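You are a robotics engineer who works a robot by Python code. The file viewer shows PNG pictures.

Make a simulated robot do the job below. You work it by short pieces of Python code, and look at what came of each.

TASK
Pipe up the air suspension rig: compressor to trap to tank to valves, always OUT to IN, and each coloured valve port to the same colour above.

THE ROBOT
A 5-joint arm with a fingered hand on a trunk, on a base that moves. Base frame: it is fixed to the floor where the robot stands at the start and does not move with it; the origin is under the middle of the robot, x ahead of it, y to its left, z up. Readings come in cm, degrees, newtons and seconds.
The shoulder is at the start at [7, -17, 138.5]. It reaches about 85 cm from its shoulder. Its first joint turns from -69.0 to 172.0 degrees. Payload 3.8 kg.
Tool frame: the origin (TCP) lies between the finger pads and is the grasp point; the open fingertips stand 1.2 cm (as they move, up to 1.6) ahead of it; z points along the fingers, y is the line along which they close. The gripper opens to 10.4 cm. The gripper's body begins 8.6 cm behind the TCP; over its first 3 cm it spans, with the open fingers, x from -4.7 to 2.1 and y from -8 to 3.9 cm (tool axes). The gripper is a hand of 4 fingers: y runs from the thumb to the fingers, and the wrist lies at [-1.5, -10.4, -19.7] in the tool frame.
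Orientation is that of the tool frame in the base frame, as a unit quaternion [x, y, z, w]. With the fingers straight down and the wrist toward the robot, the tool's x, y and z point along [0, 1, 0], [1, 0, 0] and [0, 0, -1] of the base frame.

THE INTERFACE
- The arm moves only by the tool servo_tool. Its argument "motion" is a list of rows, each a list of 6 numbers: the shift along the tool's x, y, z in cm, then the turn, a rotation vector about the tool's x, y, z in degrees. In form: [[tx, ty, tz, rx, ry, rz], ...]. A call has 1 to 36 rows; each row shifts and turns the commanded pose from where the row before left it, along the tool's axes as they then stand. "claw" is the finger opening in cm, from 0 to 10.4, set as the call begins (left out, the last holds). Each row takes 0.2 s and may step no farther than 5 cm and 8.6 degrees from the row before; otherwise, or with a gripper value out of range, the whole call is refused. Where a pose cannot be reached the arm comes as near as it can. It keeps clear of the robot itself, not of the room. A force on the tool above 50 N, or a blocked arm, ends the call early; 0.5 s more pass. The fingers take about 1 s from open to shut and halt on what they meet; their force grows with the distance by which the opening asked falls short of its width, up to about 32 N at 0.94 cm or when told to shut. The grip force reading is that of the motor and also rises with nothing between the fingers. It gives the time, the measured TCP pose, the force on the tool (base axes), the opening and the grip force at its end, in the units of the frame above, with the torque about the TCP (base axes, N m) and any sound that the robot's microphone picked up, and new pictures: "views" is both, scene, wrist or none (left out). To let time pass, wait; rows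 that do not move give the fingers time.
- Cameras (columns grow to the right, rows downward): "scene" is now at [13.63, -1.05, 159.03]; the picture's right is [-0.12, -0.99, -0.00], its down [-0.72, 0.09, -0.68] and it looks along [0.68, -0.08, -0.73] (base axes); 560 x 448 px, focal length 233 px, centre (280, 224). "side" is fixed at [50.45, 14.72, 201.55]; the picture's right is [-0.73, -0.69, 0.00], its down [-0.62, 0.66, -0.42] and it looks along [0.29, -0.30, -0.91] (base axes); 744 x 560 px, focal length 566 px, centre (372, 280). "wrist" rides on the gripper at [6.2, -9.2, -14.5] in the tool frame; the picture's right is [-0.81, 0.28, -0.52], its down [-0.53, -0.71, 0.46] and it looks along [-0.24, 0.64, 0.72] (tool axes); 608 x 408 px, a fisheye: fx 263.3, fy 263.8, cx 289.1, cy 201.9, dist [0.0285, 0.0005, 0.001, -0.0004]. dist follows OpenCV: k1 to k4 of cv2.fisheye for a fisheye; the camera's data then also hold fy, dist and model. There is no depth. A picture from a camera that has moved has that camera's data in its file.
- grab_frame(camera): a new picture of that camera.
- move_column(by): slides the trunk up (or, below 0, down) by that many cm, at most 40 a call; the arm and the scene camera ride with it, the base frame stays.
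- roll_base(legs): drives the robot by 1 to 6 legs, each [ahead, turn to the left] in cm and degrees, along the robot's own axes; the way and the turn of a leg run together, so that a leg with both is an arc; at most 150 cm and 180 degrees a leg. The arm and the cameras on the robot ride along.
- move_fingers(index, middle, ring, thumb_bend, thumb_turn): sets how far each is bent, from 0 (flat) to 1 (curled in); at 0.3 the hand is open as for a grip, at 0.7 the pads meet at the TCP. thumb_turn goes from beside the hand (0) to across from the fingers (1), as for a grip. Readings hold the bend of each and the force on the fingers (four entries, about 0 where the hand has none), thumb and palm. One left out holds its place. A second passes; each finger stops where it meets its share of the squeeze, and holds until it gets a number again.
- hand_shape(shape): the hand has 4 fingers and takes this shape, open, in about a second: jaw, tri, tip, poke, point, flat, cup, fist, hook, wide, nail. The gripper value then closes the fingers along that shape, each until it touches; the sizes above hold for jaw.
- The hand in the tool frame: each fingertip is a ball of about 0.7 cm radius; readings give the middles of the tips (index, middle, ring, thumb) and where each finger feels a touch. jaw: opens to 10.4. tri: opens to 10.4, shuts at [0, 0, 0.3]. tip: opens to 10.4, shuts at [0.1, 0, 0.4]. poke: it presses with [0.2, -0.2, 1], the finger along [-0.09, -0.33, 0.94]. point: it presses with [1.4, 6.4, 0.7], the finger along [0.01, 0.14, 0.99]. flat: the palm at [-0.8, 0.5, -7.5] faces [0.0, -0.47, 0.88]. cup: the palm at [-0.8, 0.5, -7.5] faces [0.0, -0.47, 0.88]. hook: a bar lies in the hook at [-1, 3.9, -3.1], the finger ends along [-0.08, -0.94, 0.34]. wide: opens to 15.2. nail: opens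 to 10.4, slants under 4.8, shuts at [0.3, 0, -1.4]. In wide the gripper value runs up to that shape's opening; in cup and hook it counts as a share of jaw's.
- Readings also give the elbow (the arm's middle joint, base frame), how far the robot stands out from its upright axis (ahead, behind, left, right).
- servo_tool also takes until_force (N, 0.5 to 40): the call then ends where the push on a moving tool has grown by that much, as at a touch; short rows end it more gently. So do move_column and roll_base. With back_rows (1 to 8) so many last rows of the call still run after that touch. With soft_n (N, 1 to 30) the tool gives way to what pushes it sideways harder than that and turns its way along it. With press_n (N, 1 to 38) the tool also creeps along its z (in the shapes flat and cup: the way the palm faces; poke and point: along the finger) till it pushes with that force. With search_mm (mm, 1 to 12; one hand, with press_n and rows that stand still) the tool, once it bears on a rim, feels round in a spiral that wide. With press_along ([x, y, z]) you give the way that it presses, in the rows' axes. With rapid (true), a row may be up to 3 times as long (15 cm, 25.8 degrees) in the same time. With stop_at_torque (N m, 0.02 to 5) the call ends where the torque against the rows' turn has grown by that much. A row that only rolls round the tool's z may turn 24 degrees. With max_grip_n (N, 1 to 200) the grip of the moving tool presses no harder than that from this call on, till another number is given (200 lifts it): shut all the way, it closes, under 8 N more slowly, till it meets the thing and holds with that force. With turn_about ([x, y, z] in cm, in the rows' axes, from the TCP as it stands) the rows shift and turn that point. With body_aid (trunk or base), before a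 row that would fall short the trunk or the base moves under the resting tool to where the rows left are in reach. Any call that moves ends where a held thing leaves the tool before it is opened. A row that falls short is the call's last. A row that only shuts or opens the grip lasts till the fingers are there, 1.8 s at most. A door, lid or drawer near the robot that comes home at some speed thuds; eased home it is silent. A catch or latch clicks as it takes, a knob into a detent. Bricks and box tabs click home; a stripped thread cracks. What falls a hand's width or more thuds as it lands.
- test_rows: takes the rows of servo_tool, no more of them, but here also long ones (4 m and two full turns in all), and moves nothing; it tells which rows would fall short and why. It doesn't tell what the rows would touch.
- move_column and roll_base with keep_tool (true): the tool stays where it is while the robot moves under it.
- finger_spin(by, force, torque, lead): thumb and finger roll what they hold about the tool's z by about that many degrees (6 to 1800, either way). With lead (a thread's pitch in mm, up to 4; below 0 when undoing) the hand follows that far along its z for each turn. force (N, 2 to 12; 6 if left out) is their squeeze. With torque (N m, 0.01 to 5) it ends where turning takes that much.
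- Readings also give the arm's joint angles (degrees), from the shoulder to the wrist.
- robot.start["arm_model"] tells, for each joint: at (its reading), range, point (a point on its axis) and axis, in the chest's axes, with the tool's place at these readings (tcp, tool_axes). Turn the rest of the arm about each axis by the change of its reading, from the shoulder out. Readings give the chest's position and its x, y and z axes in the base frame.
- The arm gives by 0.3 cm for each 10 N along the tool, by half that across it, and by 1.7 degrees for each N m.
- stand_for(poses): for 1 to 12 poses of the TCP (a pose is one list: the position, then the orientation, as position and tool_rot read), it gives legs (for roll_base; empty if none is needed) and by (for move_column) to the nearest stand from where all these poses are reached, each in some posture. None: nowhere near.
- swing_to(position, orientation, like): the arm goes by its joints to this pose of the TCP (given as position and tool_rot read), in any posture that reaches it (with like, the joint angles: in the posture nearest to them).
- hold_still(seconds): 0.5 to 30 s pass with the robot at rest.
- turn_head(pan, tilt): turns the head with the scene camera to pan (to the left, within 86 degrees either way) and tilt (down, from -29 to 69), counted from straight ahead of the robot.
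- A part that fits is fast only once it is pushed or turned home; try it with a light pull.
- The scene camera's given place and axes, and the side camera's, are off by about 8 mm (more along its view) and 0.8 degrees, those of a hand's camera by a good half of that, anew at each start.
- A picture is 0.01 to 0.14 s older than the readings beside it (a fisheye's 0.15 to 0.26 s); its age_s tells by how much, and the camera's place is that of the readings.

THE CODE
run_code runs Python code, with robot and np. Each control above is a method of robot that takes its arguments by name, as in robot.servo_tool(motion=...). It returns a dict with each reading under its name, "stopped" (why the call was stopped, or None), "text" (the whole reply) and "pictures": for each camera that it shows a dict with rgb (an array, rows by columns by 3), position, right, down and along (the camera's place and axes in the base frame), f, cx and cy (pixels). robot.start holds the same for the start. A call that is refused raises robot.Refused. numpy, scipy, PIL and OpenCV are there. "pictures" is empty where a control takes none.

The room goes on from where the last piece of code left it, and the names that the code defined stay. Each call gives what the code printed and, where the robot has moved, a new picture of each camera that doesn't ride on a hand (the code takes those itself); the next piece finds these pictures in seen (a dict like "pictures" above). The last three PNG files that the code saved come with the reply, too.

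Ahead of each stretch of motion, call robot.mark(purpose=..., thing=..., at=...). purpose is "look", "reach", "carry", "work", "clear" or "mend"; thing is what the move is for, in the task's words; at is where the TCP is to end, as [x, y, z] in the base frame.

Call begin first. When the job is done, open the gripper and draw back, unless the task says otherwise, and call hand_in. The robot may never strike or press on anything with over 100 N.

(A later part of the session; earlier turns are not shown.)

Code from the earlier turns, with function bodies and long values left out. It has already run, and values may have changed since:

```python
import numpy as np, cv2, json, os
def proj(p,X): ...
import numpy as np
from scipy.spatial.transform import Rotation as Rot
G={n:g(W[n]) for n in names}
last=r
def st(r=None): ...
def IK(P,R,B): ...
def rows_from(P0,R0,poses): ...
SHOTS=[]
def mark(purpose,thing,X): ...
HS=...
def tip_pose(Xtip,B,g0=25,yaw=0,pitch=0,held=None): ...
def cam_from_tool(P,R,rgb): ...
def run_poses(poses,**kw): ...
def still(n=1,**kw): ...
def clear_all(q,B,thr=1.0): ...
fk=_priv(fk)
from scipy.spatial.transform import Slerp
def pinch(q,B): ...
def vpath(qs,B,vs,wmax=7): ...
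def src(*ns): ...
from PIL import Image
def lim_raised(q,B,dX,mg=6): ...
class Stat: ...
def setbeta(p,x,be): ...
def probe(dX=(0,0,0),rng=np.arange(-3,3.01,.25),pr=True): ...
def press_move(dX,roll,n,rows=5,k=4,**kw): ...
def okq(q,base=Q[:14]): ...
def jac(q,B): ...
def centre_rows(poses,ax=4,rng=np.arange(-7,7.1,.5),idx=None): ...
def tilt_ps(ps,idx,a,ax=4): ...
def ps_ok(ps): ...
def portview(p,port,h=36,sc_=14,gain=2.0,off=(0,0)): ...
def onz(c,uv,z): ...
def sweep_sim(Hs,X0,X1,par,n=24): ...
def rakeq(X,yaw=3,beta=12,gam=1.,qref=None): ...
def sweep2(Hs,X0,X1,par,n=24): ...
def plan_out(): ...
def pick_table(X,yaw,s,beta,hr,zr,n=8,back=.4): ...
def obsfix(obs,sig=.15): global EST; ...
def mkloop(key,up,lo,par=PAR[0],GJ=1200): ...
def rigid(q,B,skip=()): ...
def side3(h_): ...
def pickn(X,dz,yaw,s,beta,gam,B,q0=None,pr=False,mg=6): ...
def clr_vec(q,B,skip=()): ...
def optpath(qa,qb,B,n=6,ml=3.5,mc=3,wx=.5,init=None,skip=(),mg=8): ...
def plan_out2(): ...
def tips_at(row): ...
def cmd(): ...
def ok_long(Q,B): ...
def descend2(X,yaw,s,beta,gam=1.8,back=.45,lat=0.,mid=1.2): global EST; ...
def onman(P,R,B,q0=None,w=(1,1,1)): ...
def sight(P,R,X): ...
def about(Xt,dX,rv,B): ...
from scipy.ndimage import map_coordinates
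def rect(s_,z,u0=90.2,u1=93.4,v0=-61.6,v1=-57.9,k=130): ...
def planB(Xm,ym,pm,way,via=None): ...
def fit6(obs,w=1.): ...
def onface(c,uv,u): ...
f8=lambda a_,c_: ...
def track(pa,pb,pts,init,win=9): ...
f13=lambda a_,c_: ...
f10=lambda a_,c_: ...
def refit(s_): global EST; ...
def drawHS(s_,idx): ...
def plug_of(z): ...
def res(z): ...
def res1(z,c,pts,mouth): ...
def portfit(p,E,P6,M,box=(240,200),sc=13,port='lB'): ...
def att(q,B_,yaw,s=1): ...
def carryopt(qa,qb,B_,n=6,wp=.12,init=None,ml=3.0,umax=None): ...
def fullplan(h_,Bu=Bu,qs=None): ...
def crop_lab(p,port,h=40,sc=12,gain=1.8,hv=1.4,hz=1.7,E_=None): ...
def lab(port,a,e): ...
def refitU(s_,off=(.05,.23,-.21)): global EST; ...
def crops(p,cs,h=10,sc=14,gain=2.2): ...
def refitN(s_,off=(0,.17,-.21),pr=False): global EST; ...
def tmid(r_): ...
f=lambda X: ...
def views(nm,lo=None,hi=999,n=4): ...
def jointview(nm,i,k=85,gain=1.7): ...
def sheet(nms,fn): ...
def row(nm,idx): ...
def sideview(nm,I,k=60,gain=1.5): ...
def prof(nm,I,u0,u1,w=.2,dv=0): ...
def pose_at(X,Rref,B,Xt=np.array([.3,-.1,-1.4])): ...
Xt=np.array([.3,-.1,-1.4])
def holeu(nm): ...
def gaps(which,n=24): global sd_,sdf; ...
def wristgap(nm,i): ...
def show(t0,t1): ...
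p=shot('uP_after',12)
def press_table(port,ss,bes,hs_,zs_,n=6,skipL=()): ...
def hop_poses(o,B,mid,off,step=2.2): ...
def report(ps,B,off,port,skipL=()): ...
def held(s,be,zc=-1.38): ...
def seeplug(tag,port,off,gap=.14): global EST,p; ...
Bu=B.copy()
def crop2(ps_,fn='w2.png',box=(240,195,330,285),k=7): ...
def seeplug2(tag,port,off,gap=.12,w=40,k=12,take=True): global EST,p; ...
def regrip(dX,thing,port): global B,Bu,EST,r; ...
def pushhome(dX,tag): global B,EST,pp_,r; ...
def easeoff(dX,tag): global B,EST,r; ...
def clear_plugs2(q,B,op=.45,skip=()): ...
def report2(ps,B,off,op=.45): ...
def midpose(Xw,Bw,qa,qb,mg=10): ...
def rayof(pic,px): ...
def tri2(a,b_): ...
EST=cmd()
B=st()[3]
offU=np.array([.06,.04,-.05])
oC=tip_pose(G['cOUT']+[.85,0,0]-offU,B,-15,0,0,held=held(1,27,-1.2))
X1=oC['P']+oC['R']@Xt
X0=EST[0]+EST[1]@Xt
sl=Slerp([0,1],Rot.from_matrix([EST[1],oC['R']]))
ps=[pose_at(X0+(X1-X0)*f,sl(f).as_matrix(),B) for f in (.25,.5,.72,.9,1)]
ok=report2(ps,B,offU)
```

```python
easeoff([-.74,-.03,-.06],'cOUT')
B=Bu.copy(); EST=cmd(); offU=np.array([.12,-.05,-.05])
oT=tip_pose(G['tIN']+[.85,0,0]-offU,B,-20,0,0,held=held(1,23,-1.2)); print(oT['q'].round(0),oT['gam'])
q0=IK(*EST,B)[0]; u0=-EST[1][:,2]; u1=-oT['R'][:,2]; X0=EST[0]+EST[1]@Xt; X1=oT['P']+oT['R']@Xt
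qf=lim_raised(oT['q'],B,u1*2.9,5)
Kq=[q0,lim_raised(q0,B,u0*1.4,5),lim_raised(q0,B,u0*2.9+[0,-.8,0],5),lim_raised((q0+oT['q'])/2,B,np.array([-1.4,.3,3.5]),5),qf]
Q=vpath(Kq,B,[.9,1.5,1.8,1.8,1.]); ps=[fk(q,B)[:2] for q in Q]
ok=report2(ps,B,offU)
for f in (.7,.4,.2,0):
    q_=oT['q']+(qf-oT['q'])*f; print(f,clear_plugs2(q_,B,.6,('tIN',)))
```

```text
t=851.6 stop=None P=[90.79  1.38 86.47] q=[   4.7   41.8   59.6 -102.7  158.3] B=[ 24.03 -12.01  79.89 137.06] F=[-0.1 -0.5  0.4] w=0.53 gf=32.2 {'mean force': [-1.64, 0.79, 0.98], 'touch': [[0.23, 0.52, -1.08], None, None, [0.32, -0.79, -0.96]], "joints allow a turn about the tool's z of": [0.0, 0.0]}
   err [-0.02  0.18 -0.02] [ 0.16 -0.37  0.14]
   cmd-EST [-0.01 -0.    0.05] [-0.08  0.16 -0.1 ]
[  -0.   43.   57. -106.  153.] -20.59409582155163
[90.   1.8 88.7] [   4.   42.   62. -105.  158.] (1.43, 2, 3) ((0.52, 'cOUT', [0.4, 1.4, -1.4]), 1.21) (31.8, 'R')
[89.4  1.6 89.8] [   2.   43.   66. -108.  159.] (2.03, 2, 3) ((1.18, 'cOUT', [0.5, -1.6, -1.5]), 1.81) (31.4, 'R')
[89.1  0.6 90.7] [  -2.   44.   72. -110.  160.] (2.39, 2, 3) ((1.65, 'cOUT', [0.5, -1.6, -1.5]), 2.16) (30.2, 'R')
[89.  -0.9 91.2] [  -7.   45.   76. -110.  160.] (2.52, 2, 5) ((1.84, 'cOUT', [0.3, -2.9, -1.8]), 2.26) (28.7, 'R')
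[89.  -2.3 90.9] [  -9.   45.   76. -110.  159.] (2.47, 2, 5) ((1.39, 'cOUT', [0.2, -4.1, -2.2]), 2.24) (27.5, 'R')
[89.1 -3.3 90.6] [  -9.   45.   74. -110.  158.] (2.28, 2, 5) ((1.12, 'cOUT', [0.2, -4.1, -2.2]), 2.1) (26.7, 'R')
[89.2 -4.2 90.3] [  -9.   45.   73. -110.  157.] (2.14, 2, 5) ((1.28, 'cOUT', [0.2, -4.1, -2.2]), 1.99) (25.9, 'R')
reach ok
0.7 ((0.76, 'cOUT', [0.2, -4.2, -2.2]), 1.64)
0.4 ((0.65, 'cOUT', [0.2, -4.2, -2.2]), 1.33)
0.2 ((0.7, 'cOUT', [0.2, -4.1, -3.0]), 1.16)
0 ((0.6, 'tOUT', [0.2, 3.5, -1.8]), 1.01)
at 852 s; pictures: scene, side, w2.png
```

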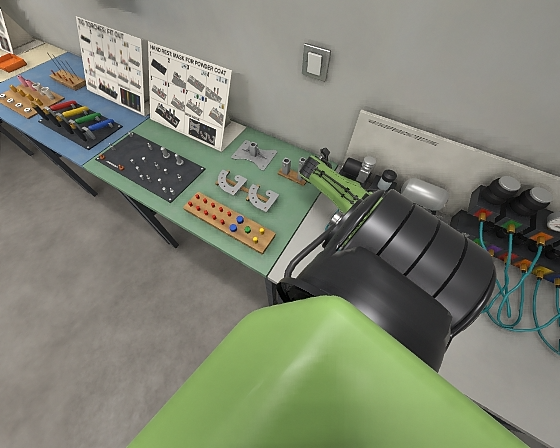

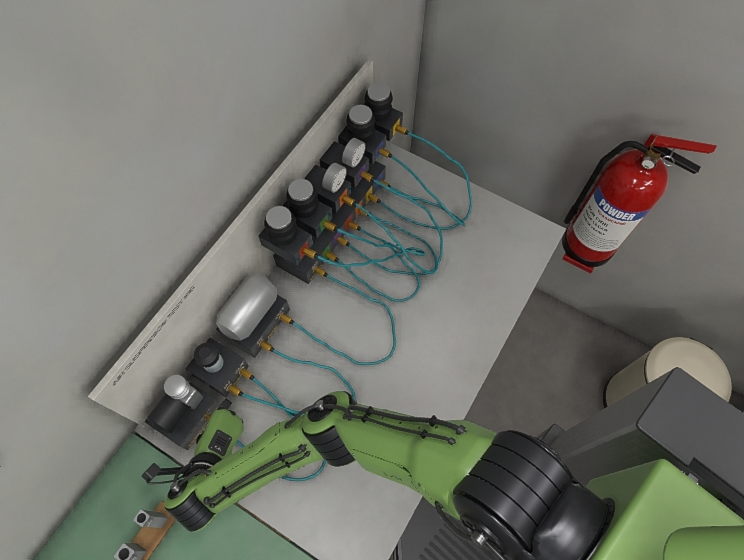

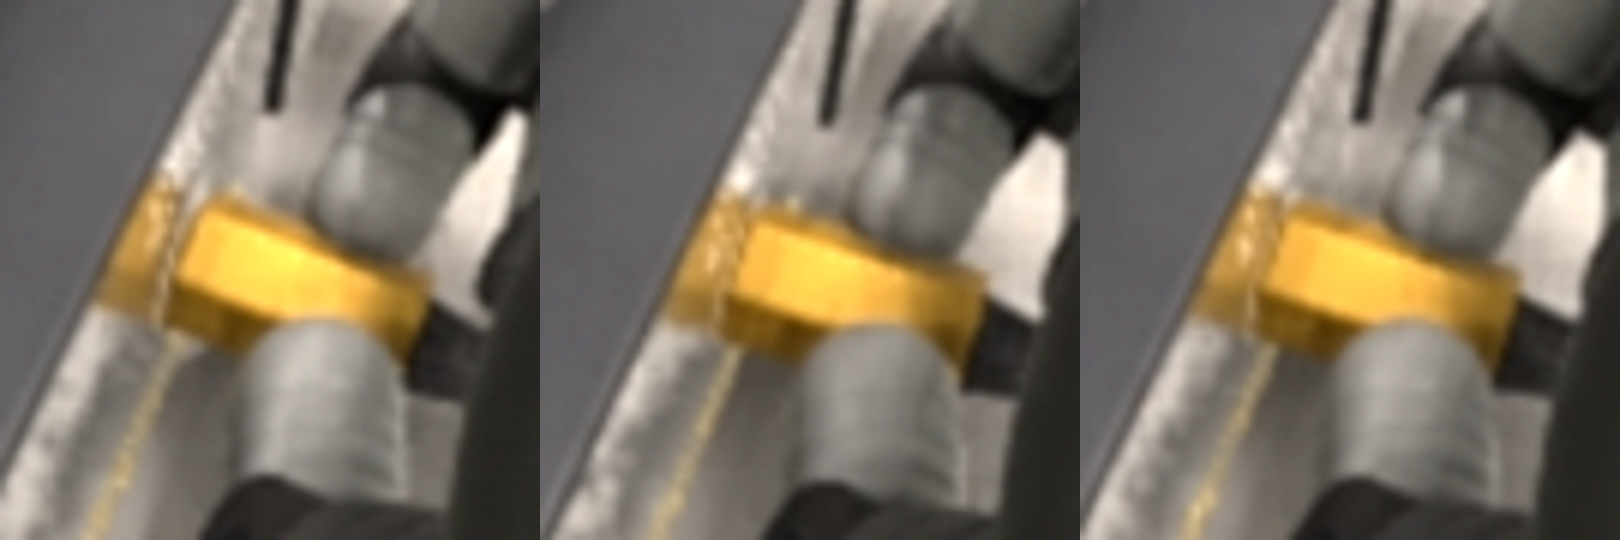

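```python
mark('clear','compressor OUT plug',EST[0]+u0*3)
still(1,claw=2.0)
mark('reach','trap IN plug',oT['P'])
r=run_poses(ps+ps[-1:]); seeplug2('tIN1','tIN',offU,gap=.15)
Image.fromarray(np.clip(p['rgb']*1.4,0,255).astype(np.uint8)).crop((210,100,370,330)).resize((800,1150),Image.BICUBIC).save('w1.png')
```

```text
t=852.9 stop=None P=[90.82  1.37 86.44] q=[   4.8   41.8   59.4 -102.7  158.3] B=[ 24.08 -12.01  79.91 136.96] F=[0.2 0.6 0.4] w=2.14 gf=0.0 {'mean force': [-0.29, 0.07, 0.47], "joints allow a turn about the tool's z of": [0.0, 0.0]}
t=854.9 stop=None P=[89.66 -4.59 88.97] q=[  -8.8   45.5   72.8 -109.8  156.6] B=[ 24.06 -12.02  79.91 136.96] F=[ 1.1  1.2 -0.8] w=2.06 gf=0.0 {"joints allow a turn about the tool's z of": [0.0, 0.0]}
   err [ 0.07  0.1  -0.05] [-0.32  0.02  0.23]
expected Ct [0.13 0.22 1.75]
centre px (475, 484) px per cm of +u,+v,+z: [array([-160,  -62]), array([-64, 104]), array([  28, -130])]
at 855 s; pictures: scene, side, w2.png, w1.png
```

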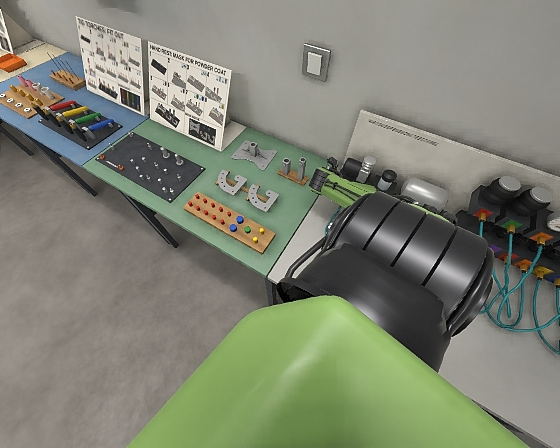

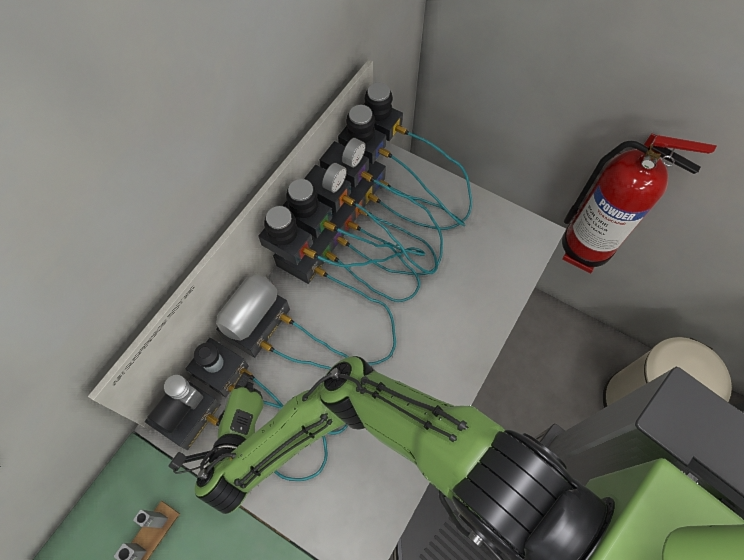

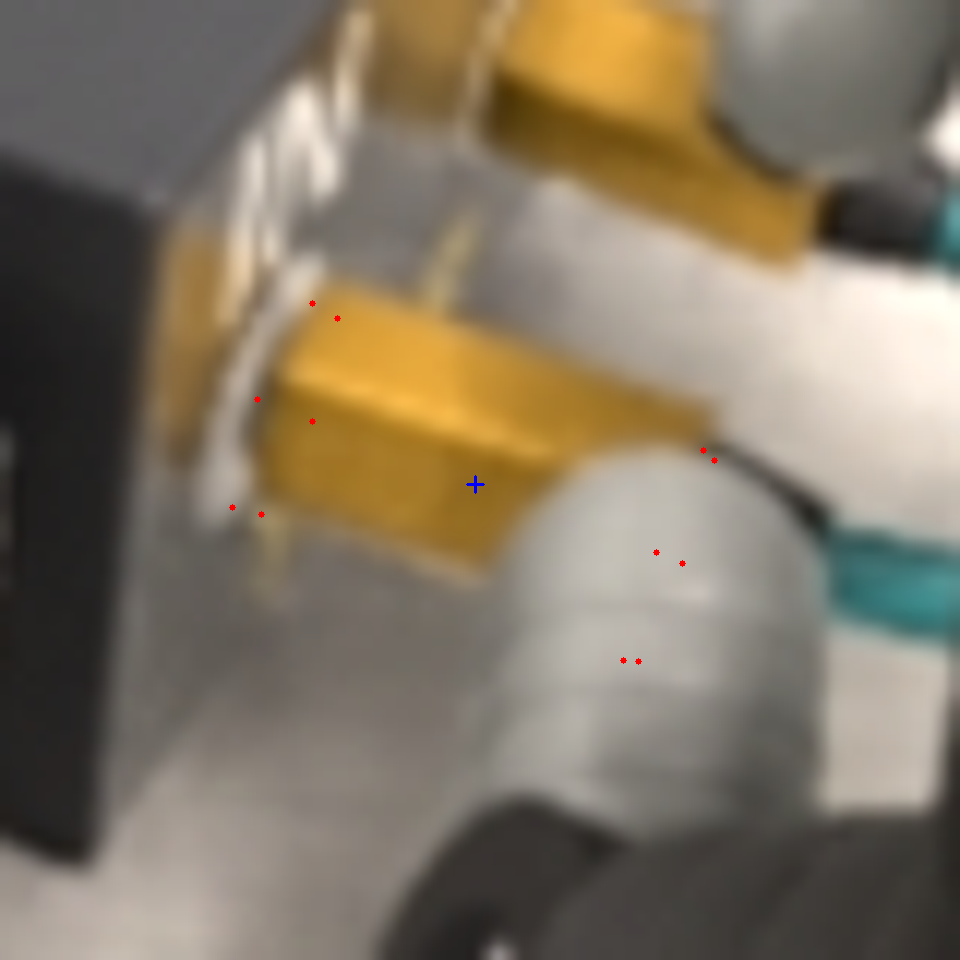

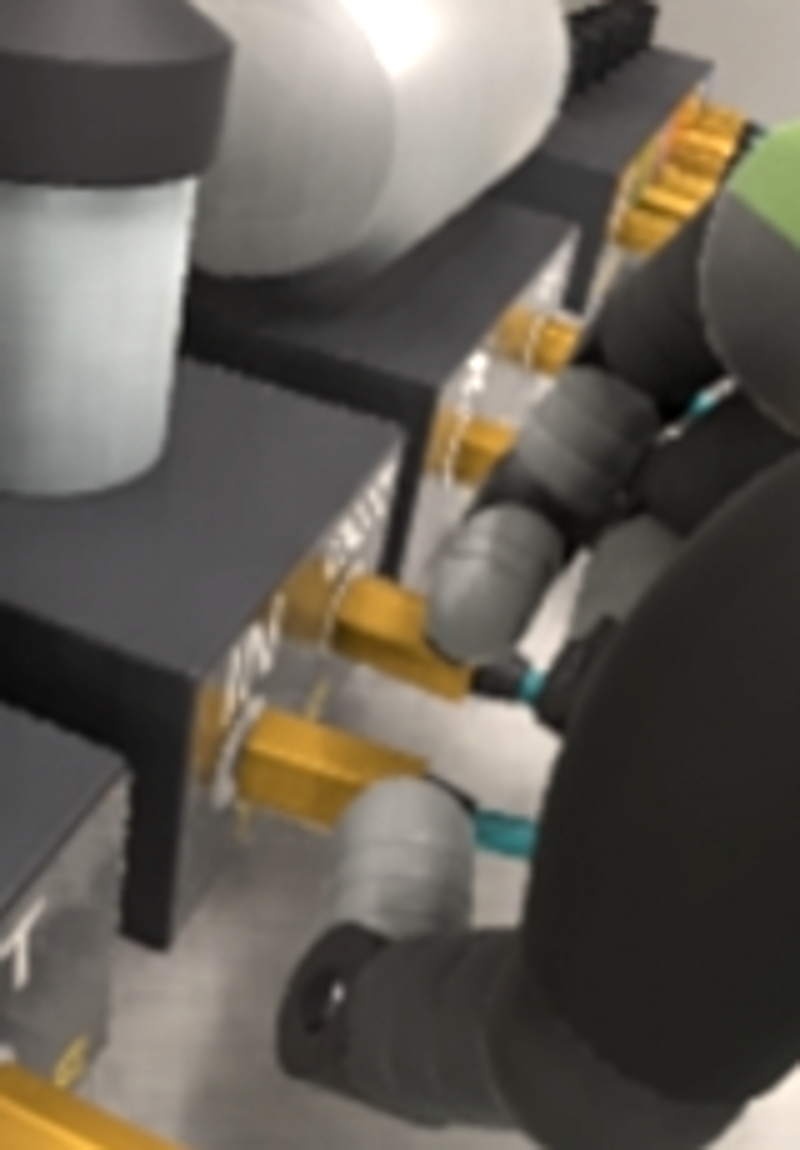

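```python
EST=cmd(); B=st()[3]; offU=np.array([.12,0.,-.07])
oT=tip_pose(G['tIN']+[.82,0,0]-offU,B,-20,0,0,held=held(1,23,-1.2)); X1=oT['P']+oT['R']@Xt; X0=EST[0]+EST[1]@Xt
sl=Slerp([0,1],Rot.from_matrix([EST[1],oT['R']]))
ps=[pose_at(X0+(X1-X0)*f,sl(f).as_matrix(),B) for f in (.18,.36,.54,.7,.84,.94,1)]
ok=report2(ps,B,offU); assert ok
r=run_poses(ps+ps[-1:],until_force=5); seeplug2('tIN2','tIN',offU,gap=.15)
```

```text
cmd-EST [-0.04 -0.16 -0.  ] [ 0.31 -0.02 -0.2 ]
[89.4 -4.4 89.8] [  -7.   45.   70. -109.  156.] (1.89, 2, 5) ((0.97, 'cOUT', [0.2, -4.1, -2.2]), 1.83) (25.9, 'R')
[89.6 -4.6 89.4] [  -6.   45.   67. -109.  155.] (1.71, 2, 5) ((0.82, 'cOUT', [0.2, -4.1, -2.2]), 1.67) (25.9, 'R')
[89.7 -4.7 88.9] [  -4.   44.   64. -108.  155.] (1.56, 2, 5) ((0.61, 'tIN', [0.4, 1.4, -1.4]), 1.51) (25.9, 'R')
[89.9 -4.9 88.6] [  -3.   44.   62. -107.  154.] (1.44, 2, 5) ((0.36, 'tIN', [0.4, 1.4, -1.4]), 1.35) (25.8, 'R')
[90.1 -5.  88.2] [  -2.   44.   60. -107.  154.] (1.33, 2, 5) ((0.19, 'tIN', [0.4, 1.4, -1.4]), 1.18) (25.8, 'R')
[90.2 -5.1 88. ] [  -1.   44.   58. -106.  153.] (1.18, 17, 4) ((0.12, 'tIN', [0.4, 1.4, -1.4]), 1.07) (25.8, 'R')
[90.2 -5.2 87.8] [  -0.   43.   57. -106.  153.] (0.96, 17, 4) ((0.09, 'tIN', [0.4, 1.4, -1.4]), 0.93) (25.8, 'R')
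reach ok
t=856.7 stop=None P=[90.42 -5.74 86.73] q=[  -0.4   43.5   57.4 -106.4  153. ] B=[ 24.07 -12.01  79.9  136.96] F=[ 0.3 -0.9  0.2] w=2.06 gf=0.1 {"joints allow a turn about the tool's z of": [0.0, 0.0]}
   err [-0.08  0.03  0.16] [-0.01  0.15 -0.04]
expected Ct [ 0.61 -0.11 -0.87]
centre px (486, 485) px per cm of +u,+v,+z: [array([-190,  -66]), array([-42, 120]), array([  52, -152])]
at 857 s; pictures: scene, side, w2.png
```

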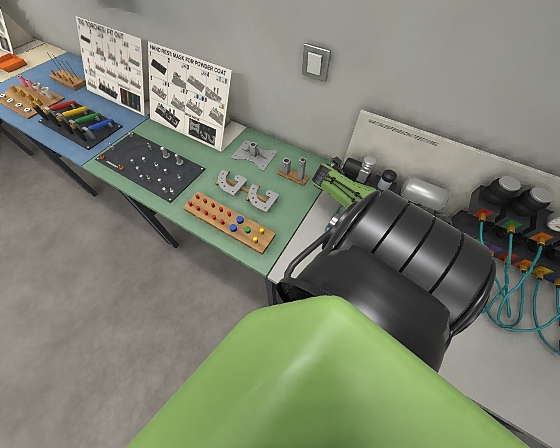

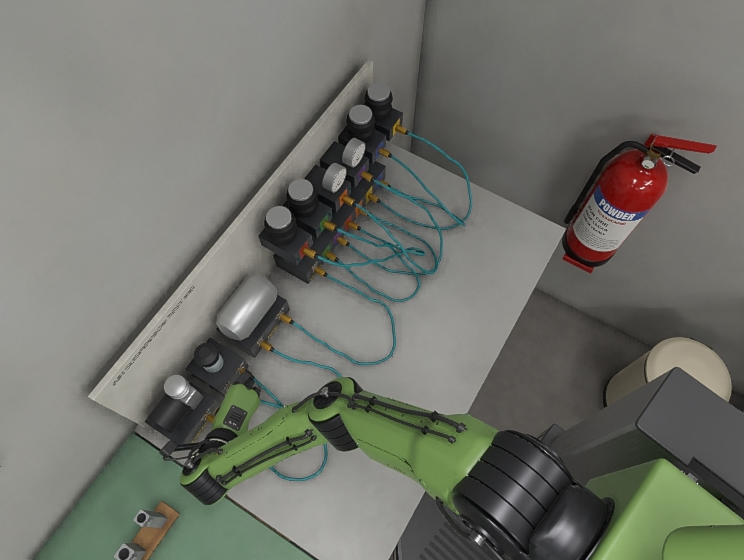

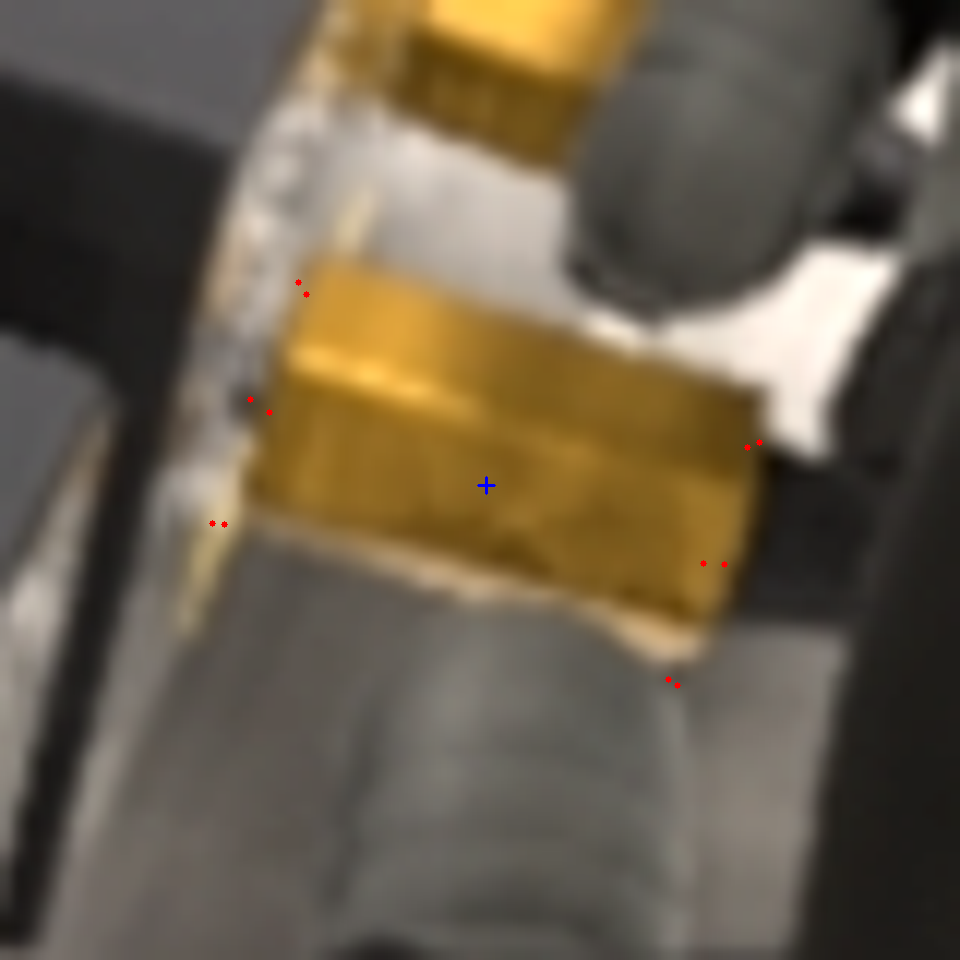

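```python
print(np.round(np.array(last['fingertips']),2))
regrip([0,-.04,0],'trap IN plug','tIN')
P_,R_,q_,B_=st(); print(clear_all(q_,B_,1.6), (P_+R_@HS[17,:3]).round(1))
```

```text
[[ 0.27  1.75 -1.41]
 [-0.92 -0.35 -4.79]
 [-2.45 -0.69 -5.49]
 [ 0.27 -1.81 -1.51]]
   cmd-EST [ 0.07 -0.02 -0.19] [ 0.01 -0.15  0.02]
t=858.9 stop=None P=[90.52 -5.82 86.5 ] q=[  -0.2   43.5   57.  -106.2  152.9] B=[ 24.12 -12.06  79.91 137.08] F=[ 3.1 -1.   0.3] w=0.6 gf=31.9 {'mean force': [1.54, -1.25, -0.06], 'touch': [[0.39, 0.6, -0.83], None, None, [0.27, -0.67, -1.09]], "joints allow a turn about the tool's z of": [0.0, 0.0]}
   err [ 0.03 -0.03 -0.04] [-0.11  0.16 -0.04]
[28.4, 0.0, 0.0, 0.0, 27.6, 0.0]
[(2, 5, 1.14), (9, 3, 1.24), (17, 4, 0.91)] [90.4  9.3 98.4]
at 859 s; pictures: scene, side
```

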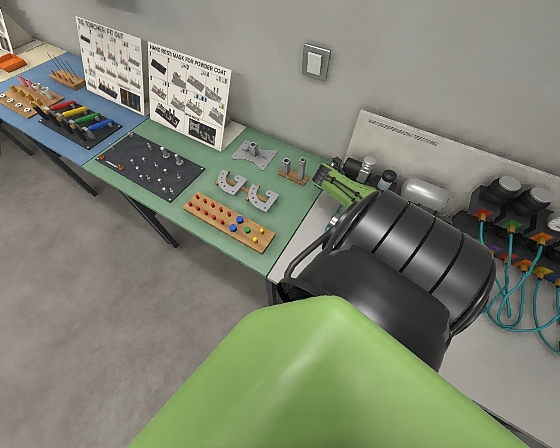

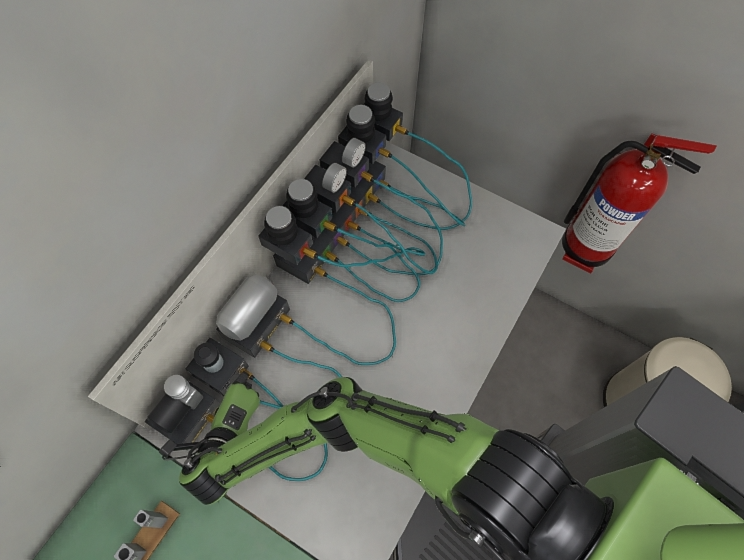

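```python
pushhome([1.0,-.14,.07],'tIN')
```

```text
cmd-EST [-0.04  0.02  0.07] [ 0.05 -0.04  0.02]
t=860.4 stop=None P=[90.95 -5.87 86.65] q=[   0.3   43.7   55.6 -104.8  152.6] B=[ 23.8  -12.    79.93 136.93] F=[-14.6   3.1   0.3] w=0.66 gf=32.2 {'mean force': [-14.38, 0.73, 0.27], 'touch': [[0.23, 0.51, -0.89], None, None, [0.38, -0.76, -1.07]], "joints allow a turn about the tool's z of": [0.0, 0.0]}
   err [-0.51  0.05 -0.02] [-0.11  0.05  0.27]
at 860 s; pictures: scene, side, w2.png
```

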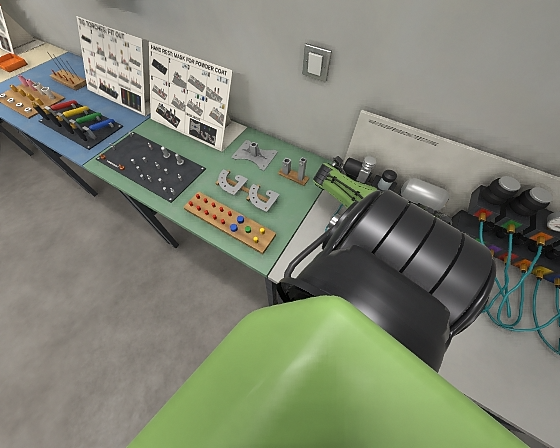

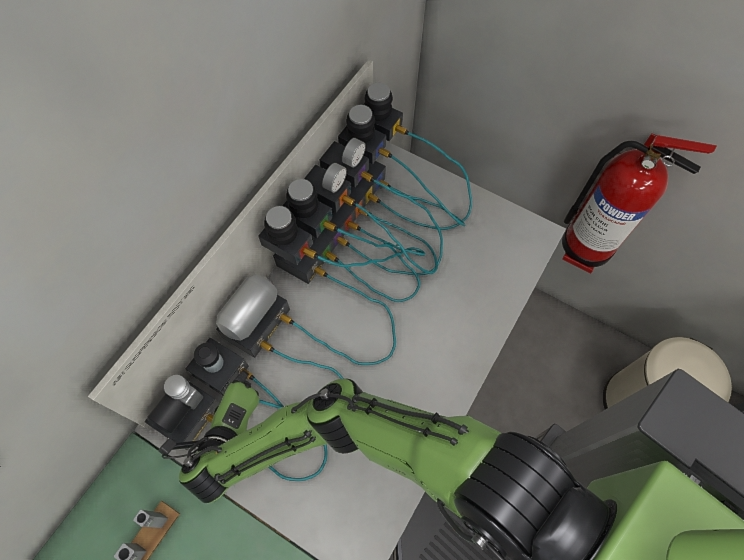

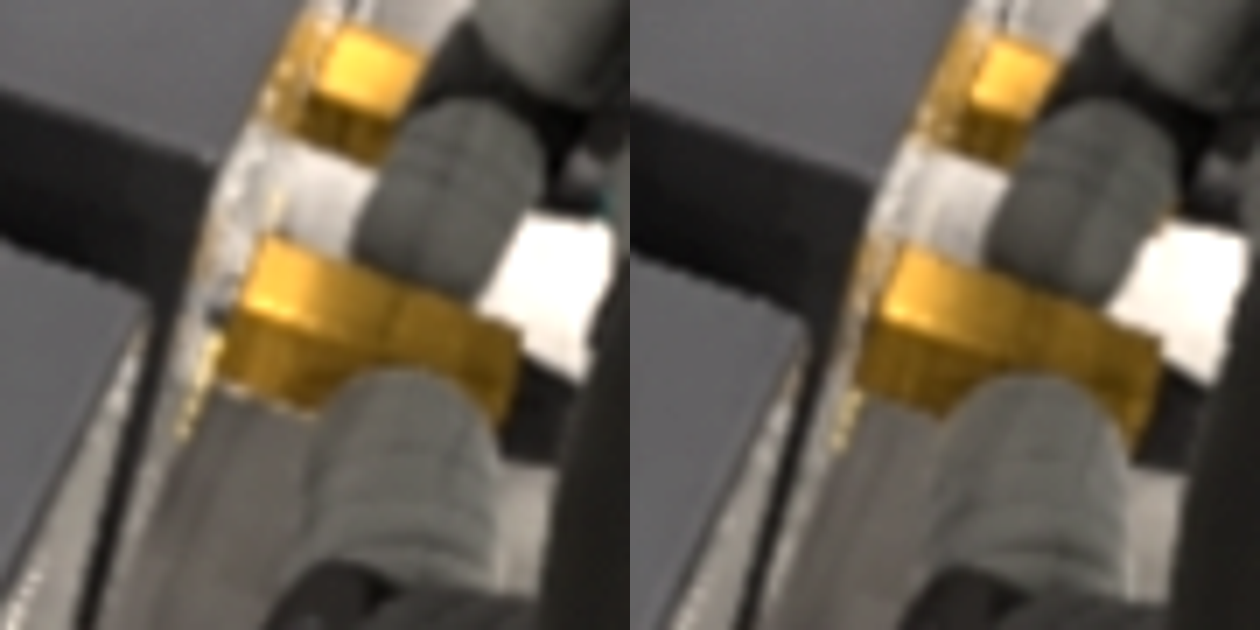

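```python
easeoff([-.70,.08,-.05],'tIN')
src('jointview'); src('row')
print([s['tag'] for s in SHOTS[-24:]])
```

```text
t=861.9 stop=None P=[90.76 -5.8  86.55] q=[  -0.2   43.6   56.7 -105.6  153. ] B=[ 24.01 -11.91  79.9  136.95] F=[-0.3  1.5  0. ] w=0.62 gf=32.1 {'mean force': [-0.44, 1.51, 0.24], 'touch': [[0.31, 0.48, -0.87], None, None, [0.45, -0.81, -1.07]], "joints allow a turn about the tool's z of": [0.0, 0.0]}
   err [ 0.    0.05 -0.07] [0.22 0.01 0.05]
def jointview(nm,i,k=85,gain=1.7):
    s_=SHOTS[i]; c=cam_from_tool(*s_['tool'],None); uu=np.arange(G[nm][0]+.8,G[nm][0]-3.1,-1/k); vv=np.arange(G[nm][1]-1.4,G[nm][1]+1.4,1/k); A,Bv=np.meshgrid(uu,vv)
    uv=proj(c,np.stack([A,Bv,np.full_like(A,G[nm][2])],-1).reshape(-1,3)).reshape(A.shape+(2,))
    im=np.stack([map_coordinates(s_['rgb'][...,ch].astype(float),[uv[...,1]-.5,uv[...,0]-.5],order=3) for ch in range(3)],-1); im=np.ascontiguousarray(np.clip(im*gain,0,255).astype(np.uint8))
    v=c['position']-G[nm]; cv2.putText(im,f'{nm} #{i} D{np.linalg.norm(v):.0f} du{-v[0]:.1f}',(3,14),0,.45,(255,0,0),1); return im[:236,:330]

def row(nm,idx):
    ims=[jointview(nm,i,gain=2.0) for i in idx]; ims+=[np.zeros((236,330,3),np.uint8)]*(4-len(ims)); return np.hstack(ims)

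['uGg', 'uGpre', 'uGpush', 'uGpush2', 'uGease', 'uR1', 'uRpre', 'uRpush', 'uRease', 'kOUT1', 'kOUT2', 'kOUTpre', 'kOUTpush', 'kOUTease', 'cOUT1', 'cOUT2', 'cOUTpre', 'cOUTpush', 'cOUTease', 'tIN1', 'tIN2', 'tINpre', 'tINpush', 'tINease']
at 862 s; pictures: scene, side, w2.png
```

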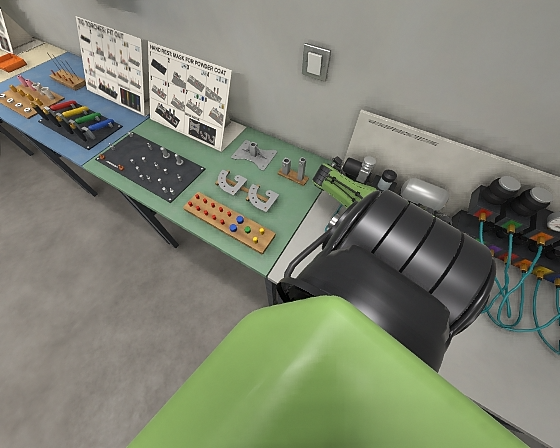

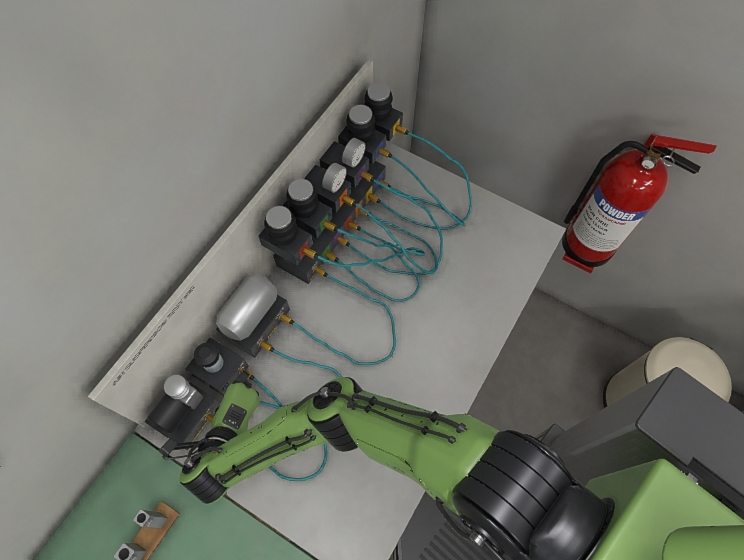

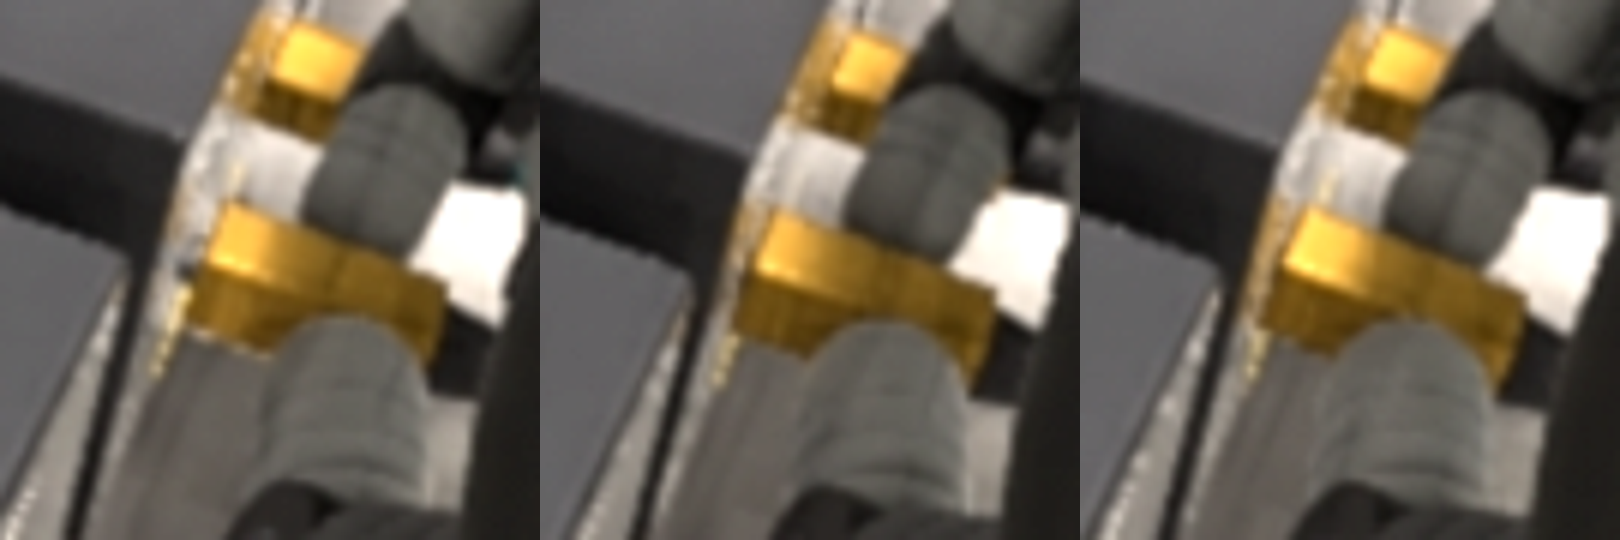

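```python
ix={s['tag']:i for i,s in enumerate(SHOTS)}
def jv2(nm,i,k=85,gain=1.7):
    s_=SHOTS[i]; c=cam_from_tool(*s_['tool'],None); v=np.array(c['position'])-G[nm]; w=np.cross([1,0,0],v); w/=np.linalg.norm(w)
    uu=np.arange(.8,-3.1,-1/k); vv=np.arange(-1.4,1.4,1/k); A,Bv=np.meshgrid(uu,vv)
    X=G[nm]+A[...,None]*np.array([1,0,0])+Bv[...,None]*w
    uv=proj(c,X.reshape(-1,3)).reshape(A.shape+(2,))
    im=np.stack([map_coordinates(s_['rgb'][...,ch].astype(float),[uv[...,1]-.5,uv[...,0]-.5],order=3) for ch in range(3)],-1); im=np.ascontiguousarray(np.clip(im*gain,0,255).astype(np.uint8))
    cv2.putText(im,f"{nm} {s_['tag']} D{np.linalg.norm(v):.0f} du{-v[0]:.1f}",(3,14),0,.45,(255,0,0),1); return im[:236,:330]
rows_=[np.hstack([jv2(nm,ix[t_]) for t_ in ('cOUT2','cOUTease','tIN2','tINpush','tINease')]) for nm in ('tIN','tOUT','kIN','kOUT','vIN')]
Image.fromarray(np.vstack(rows_)).save('w1.png')
```

```text
at 862 s; pictures: w1.png
```

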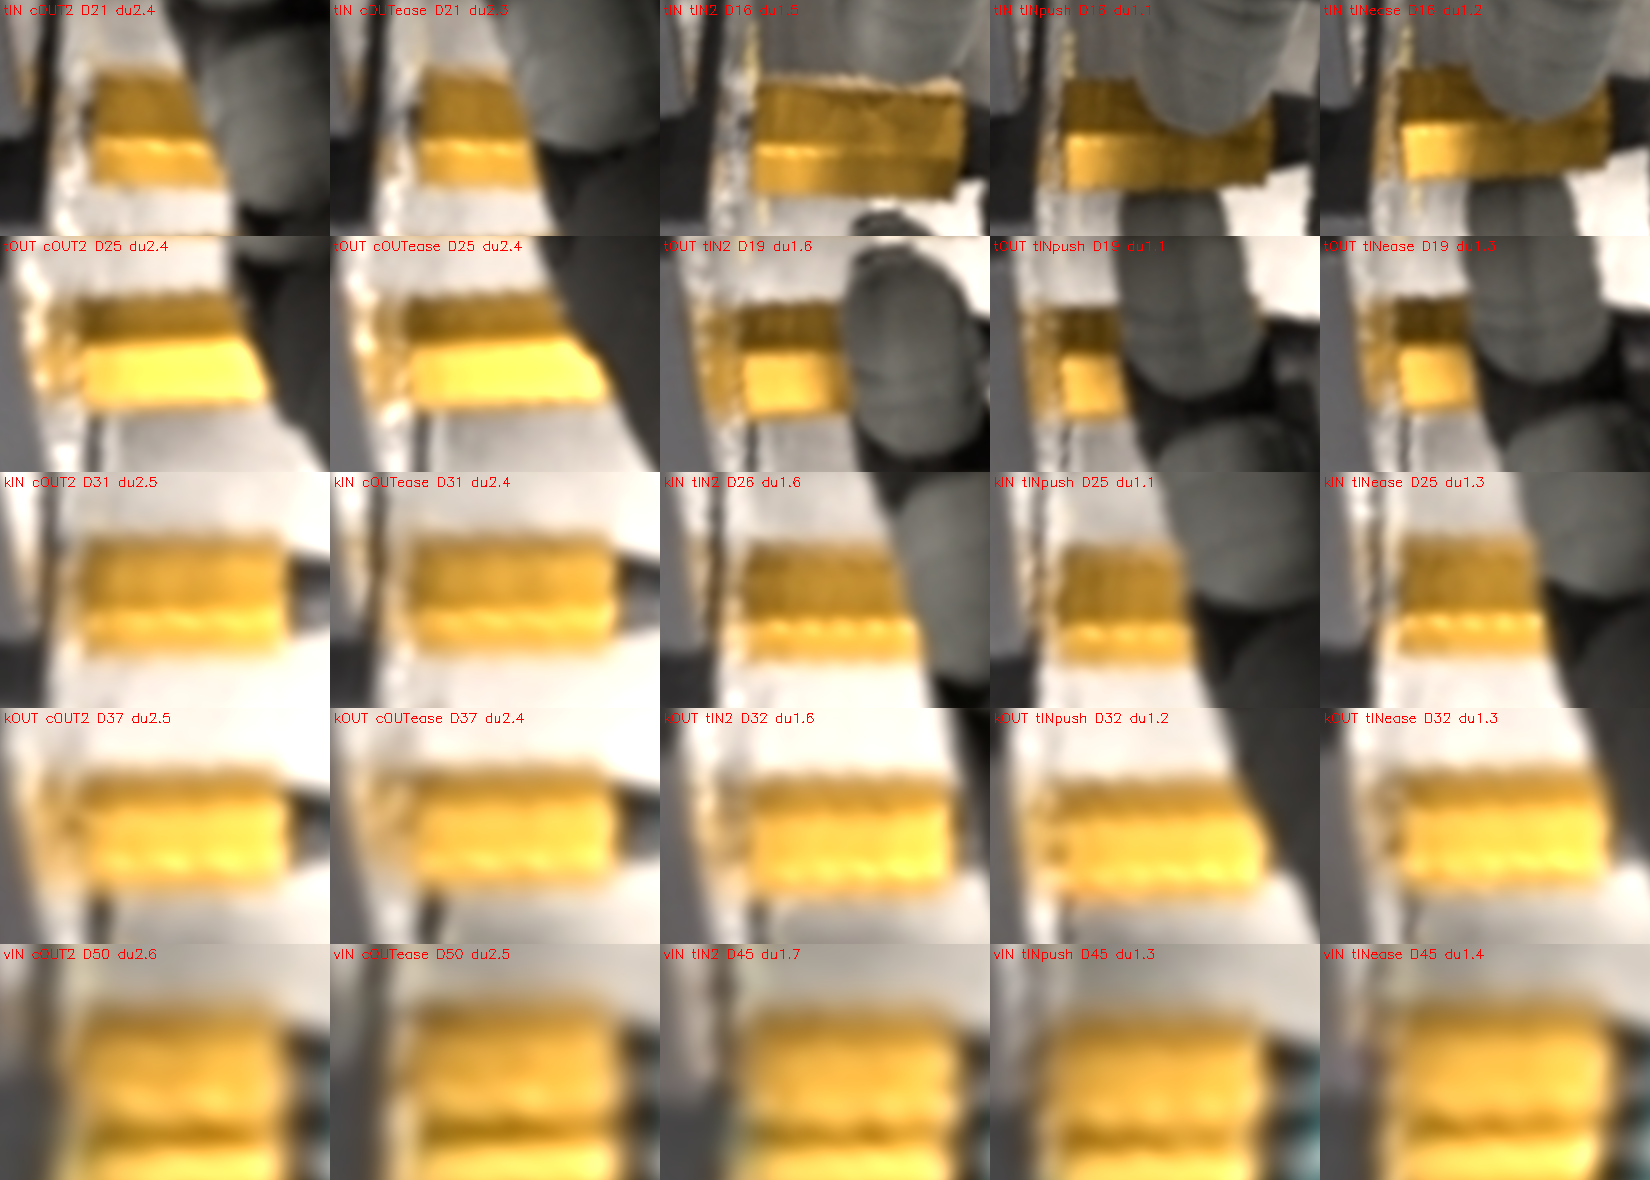

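```python
B=Bu.copy(); EST=cmd(); q0=IK(*EST,B)[0]; u0=-EST[1][:,2]
qa=lim_raised(q0,B,u0*1.4+[0,-.1,.1],5); qb=lim_raised(q0,B,u0*3+[0,-.3,.5],5); qc=lim_raised(q0,B,u0*4+[-2,0,2.5],5)
qe=midpose(np.array([68,6,104.]),B,qc,np.array([-15,35,125,-95,140.])); print(qe.round(0),pinch(qe,B).round(1))
Q1=vpath([q0,qa,qb,qc],B,[.8,1.3,2,2.4]); Q2=vpath([qc,(qc+qe)/2,qe],B,[2.4,4,1.3])
ps1=[fk(q,B)[:2] for q in Q1]; ps2=[fk(q,B)[:2] for q in Q2]
ok=report2(ps1+ps2,B,offU,.6); print(len(ps1),len(ps2))
```

```text
cmd-EST [0.02 0.02 0.07] [-0.08  0.04 -0.05]
[ -32.   59.  135. -105.  157.] [ 73.7  10.3 102.9]
[90.1 -5.1 88.7] [  -0.   44.   58. -108.  153.] (1.0, 17, 4) ((0.42, 'tIN', [0.5, -1.8, -1.5]), 1.0) (25.6, 'R')
[90.  -4.6 89.5] [  -2.   44.   62. -110.  153.] (1.4, 2, 5) ((0.62, 'cOUT', [0.2, -4.2, -2.2]), 1.25) (25.9, 'R')
[89.7 -4.5 90.4] [  -7.   46.   70. -110.  156.] (1.7, 2, 5) ((1.12, 'cOUT', [0.2, -4.2, -2.2]), 1.46) (25.7, 'R')
[89.1 -4.4 91.3] [ -13.   47.   78. -110.  159.] (2.54, 2, 5) ((2.15, 'cOUT', [0.2, -4.2, -2.2]), 2.2) (25.5, 'R')
[88.2 -4.2 92.5] [ -19.   49.   87. -110.  162.] (3.8, 2, 5) ((3.2, 'cOUT', [0.2, -4.2, -2.2]), 3.47) (25.5, 'R')
[87.  -3.9 93.8] [ -25.   51.   95. -110.  166.] (5.4, 2, 5) ((4.49, 'cOUT', [0.2, -4.2, -2.2]), 5.14) (25.5, 'R')
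[86.2 -1.8 94.6] [ -25.   52.   99. -109.  165.] (6.29, 2, 4) ((5.38, 'cOUT', [0.2, -4.2, -2.2]), 6.14) (26.4, 'R')
[85.   0.4 95.6] [ -26.   53.  104. -109.  164.] (6.66, 2, 4) ((6.91, 'cOUT', [0.5, -1.8, -1.5]), 6.5) (26.8, 'R')
[83.4  2.7 96.7] [ -27.   54.  110. -108.  163.] (7.82, 1, 4) ((8.58, 'cOUT', [0.4, 1.5, -1.4]), 7.67) (27.3, 'R')
[81.5  5.  98. ] [ -28.   55.  116. -107.  161.] (9.37, 1, 4) ((10.35, 'cOUT', [0.3, 3.0, -1.7]), 9.2) (27.8, 'R')
[79.4  6.9 99.4] [ -30.   56.  122. -107.  160.] (11.17, 1, 4) ((12.24, 'cOUT', [0.2, 3.5, -1.8]), 11.01) (28.3, 'R')
[ 77.6   8.3 100.5] [ -30.   57.  126. -106.  159.] (12.84, 1, 4) ((14.1, 'cOUT', [0.2, 3.5, -1.8]), 12.59) (28.6, 'R')
[ 76.    9.3 101.4] [ -31.   58.  130. -106.  158.] (13.8, 2, 15) ((15.73, 'cOUT', [0.2, 3.5, -1.8]), 13.29) (28.9, 'R')
[ 74.7  10.  102.2] [ -32.   58.  133. -105.  158.] (13.92, 2, 15) ((17.11, 'cOUT', [0.2, 3.5, -1.8]), 13.65) (29.2, 'R')
[ 73.7  10.5 102.8] [ -32.   59.  135. -105.  157.] (14.19, 2, 15) ((18.25, 'cOUT', [0.2, 3.5, -1.8]), 14.1) (29.4, 'R')
reach ok
6 9
at 862 s; pictures: scene, side
```

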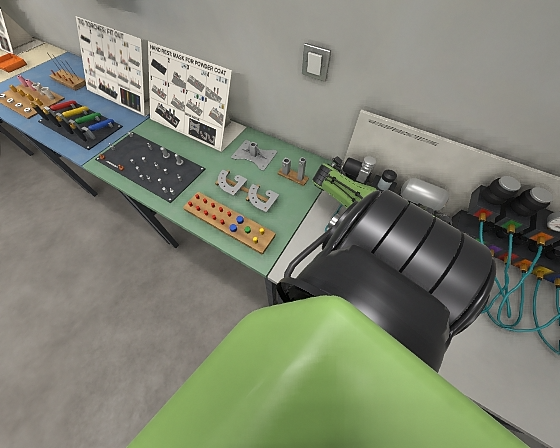

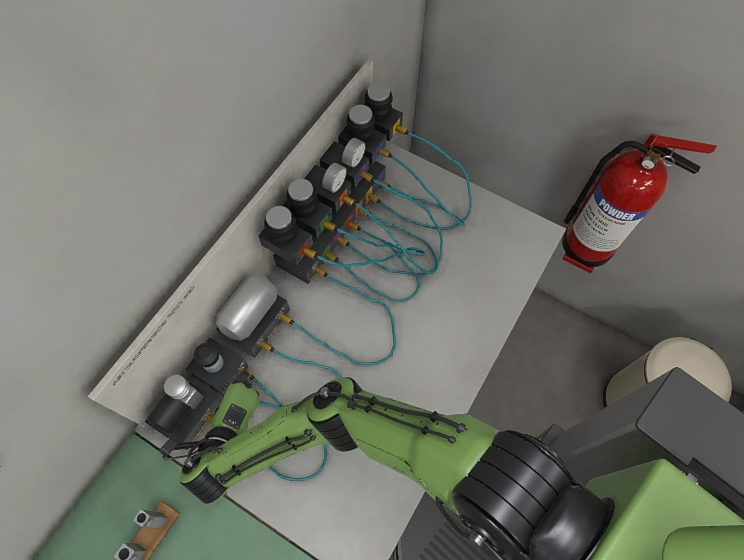

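```python
print(last['time_s'],last['grip_width'],last['grasp_force'],st()[0].round(2),st()[3].round(1))
E_=cmd(); print((E_[0]-EST[0]).round(2))
print(len(ps1),len(ps2),robot.test_rows(motion=rows_from(EST[0],EST[1],ps1+ps2))['text'][:60])
```

```text
861.9 0.62 32.1 [90.76 -5.8  86.55] [ 24.  -11.9  79.9 137. ]
   cmd-EST [0. 0. 0.] [0. 0. 0.]
[0. 0. 0.]
6 9 every row is in reach
fingertips at the last pose, as now be
at 862 s; pictures: scene, side
```

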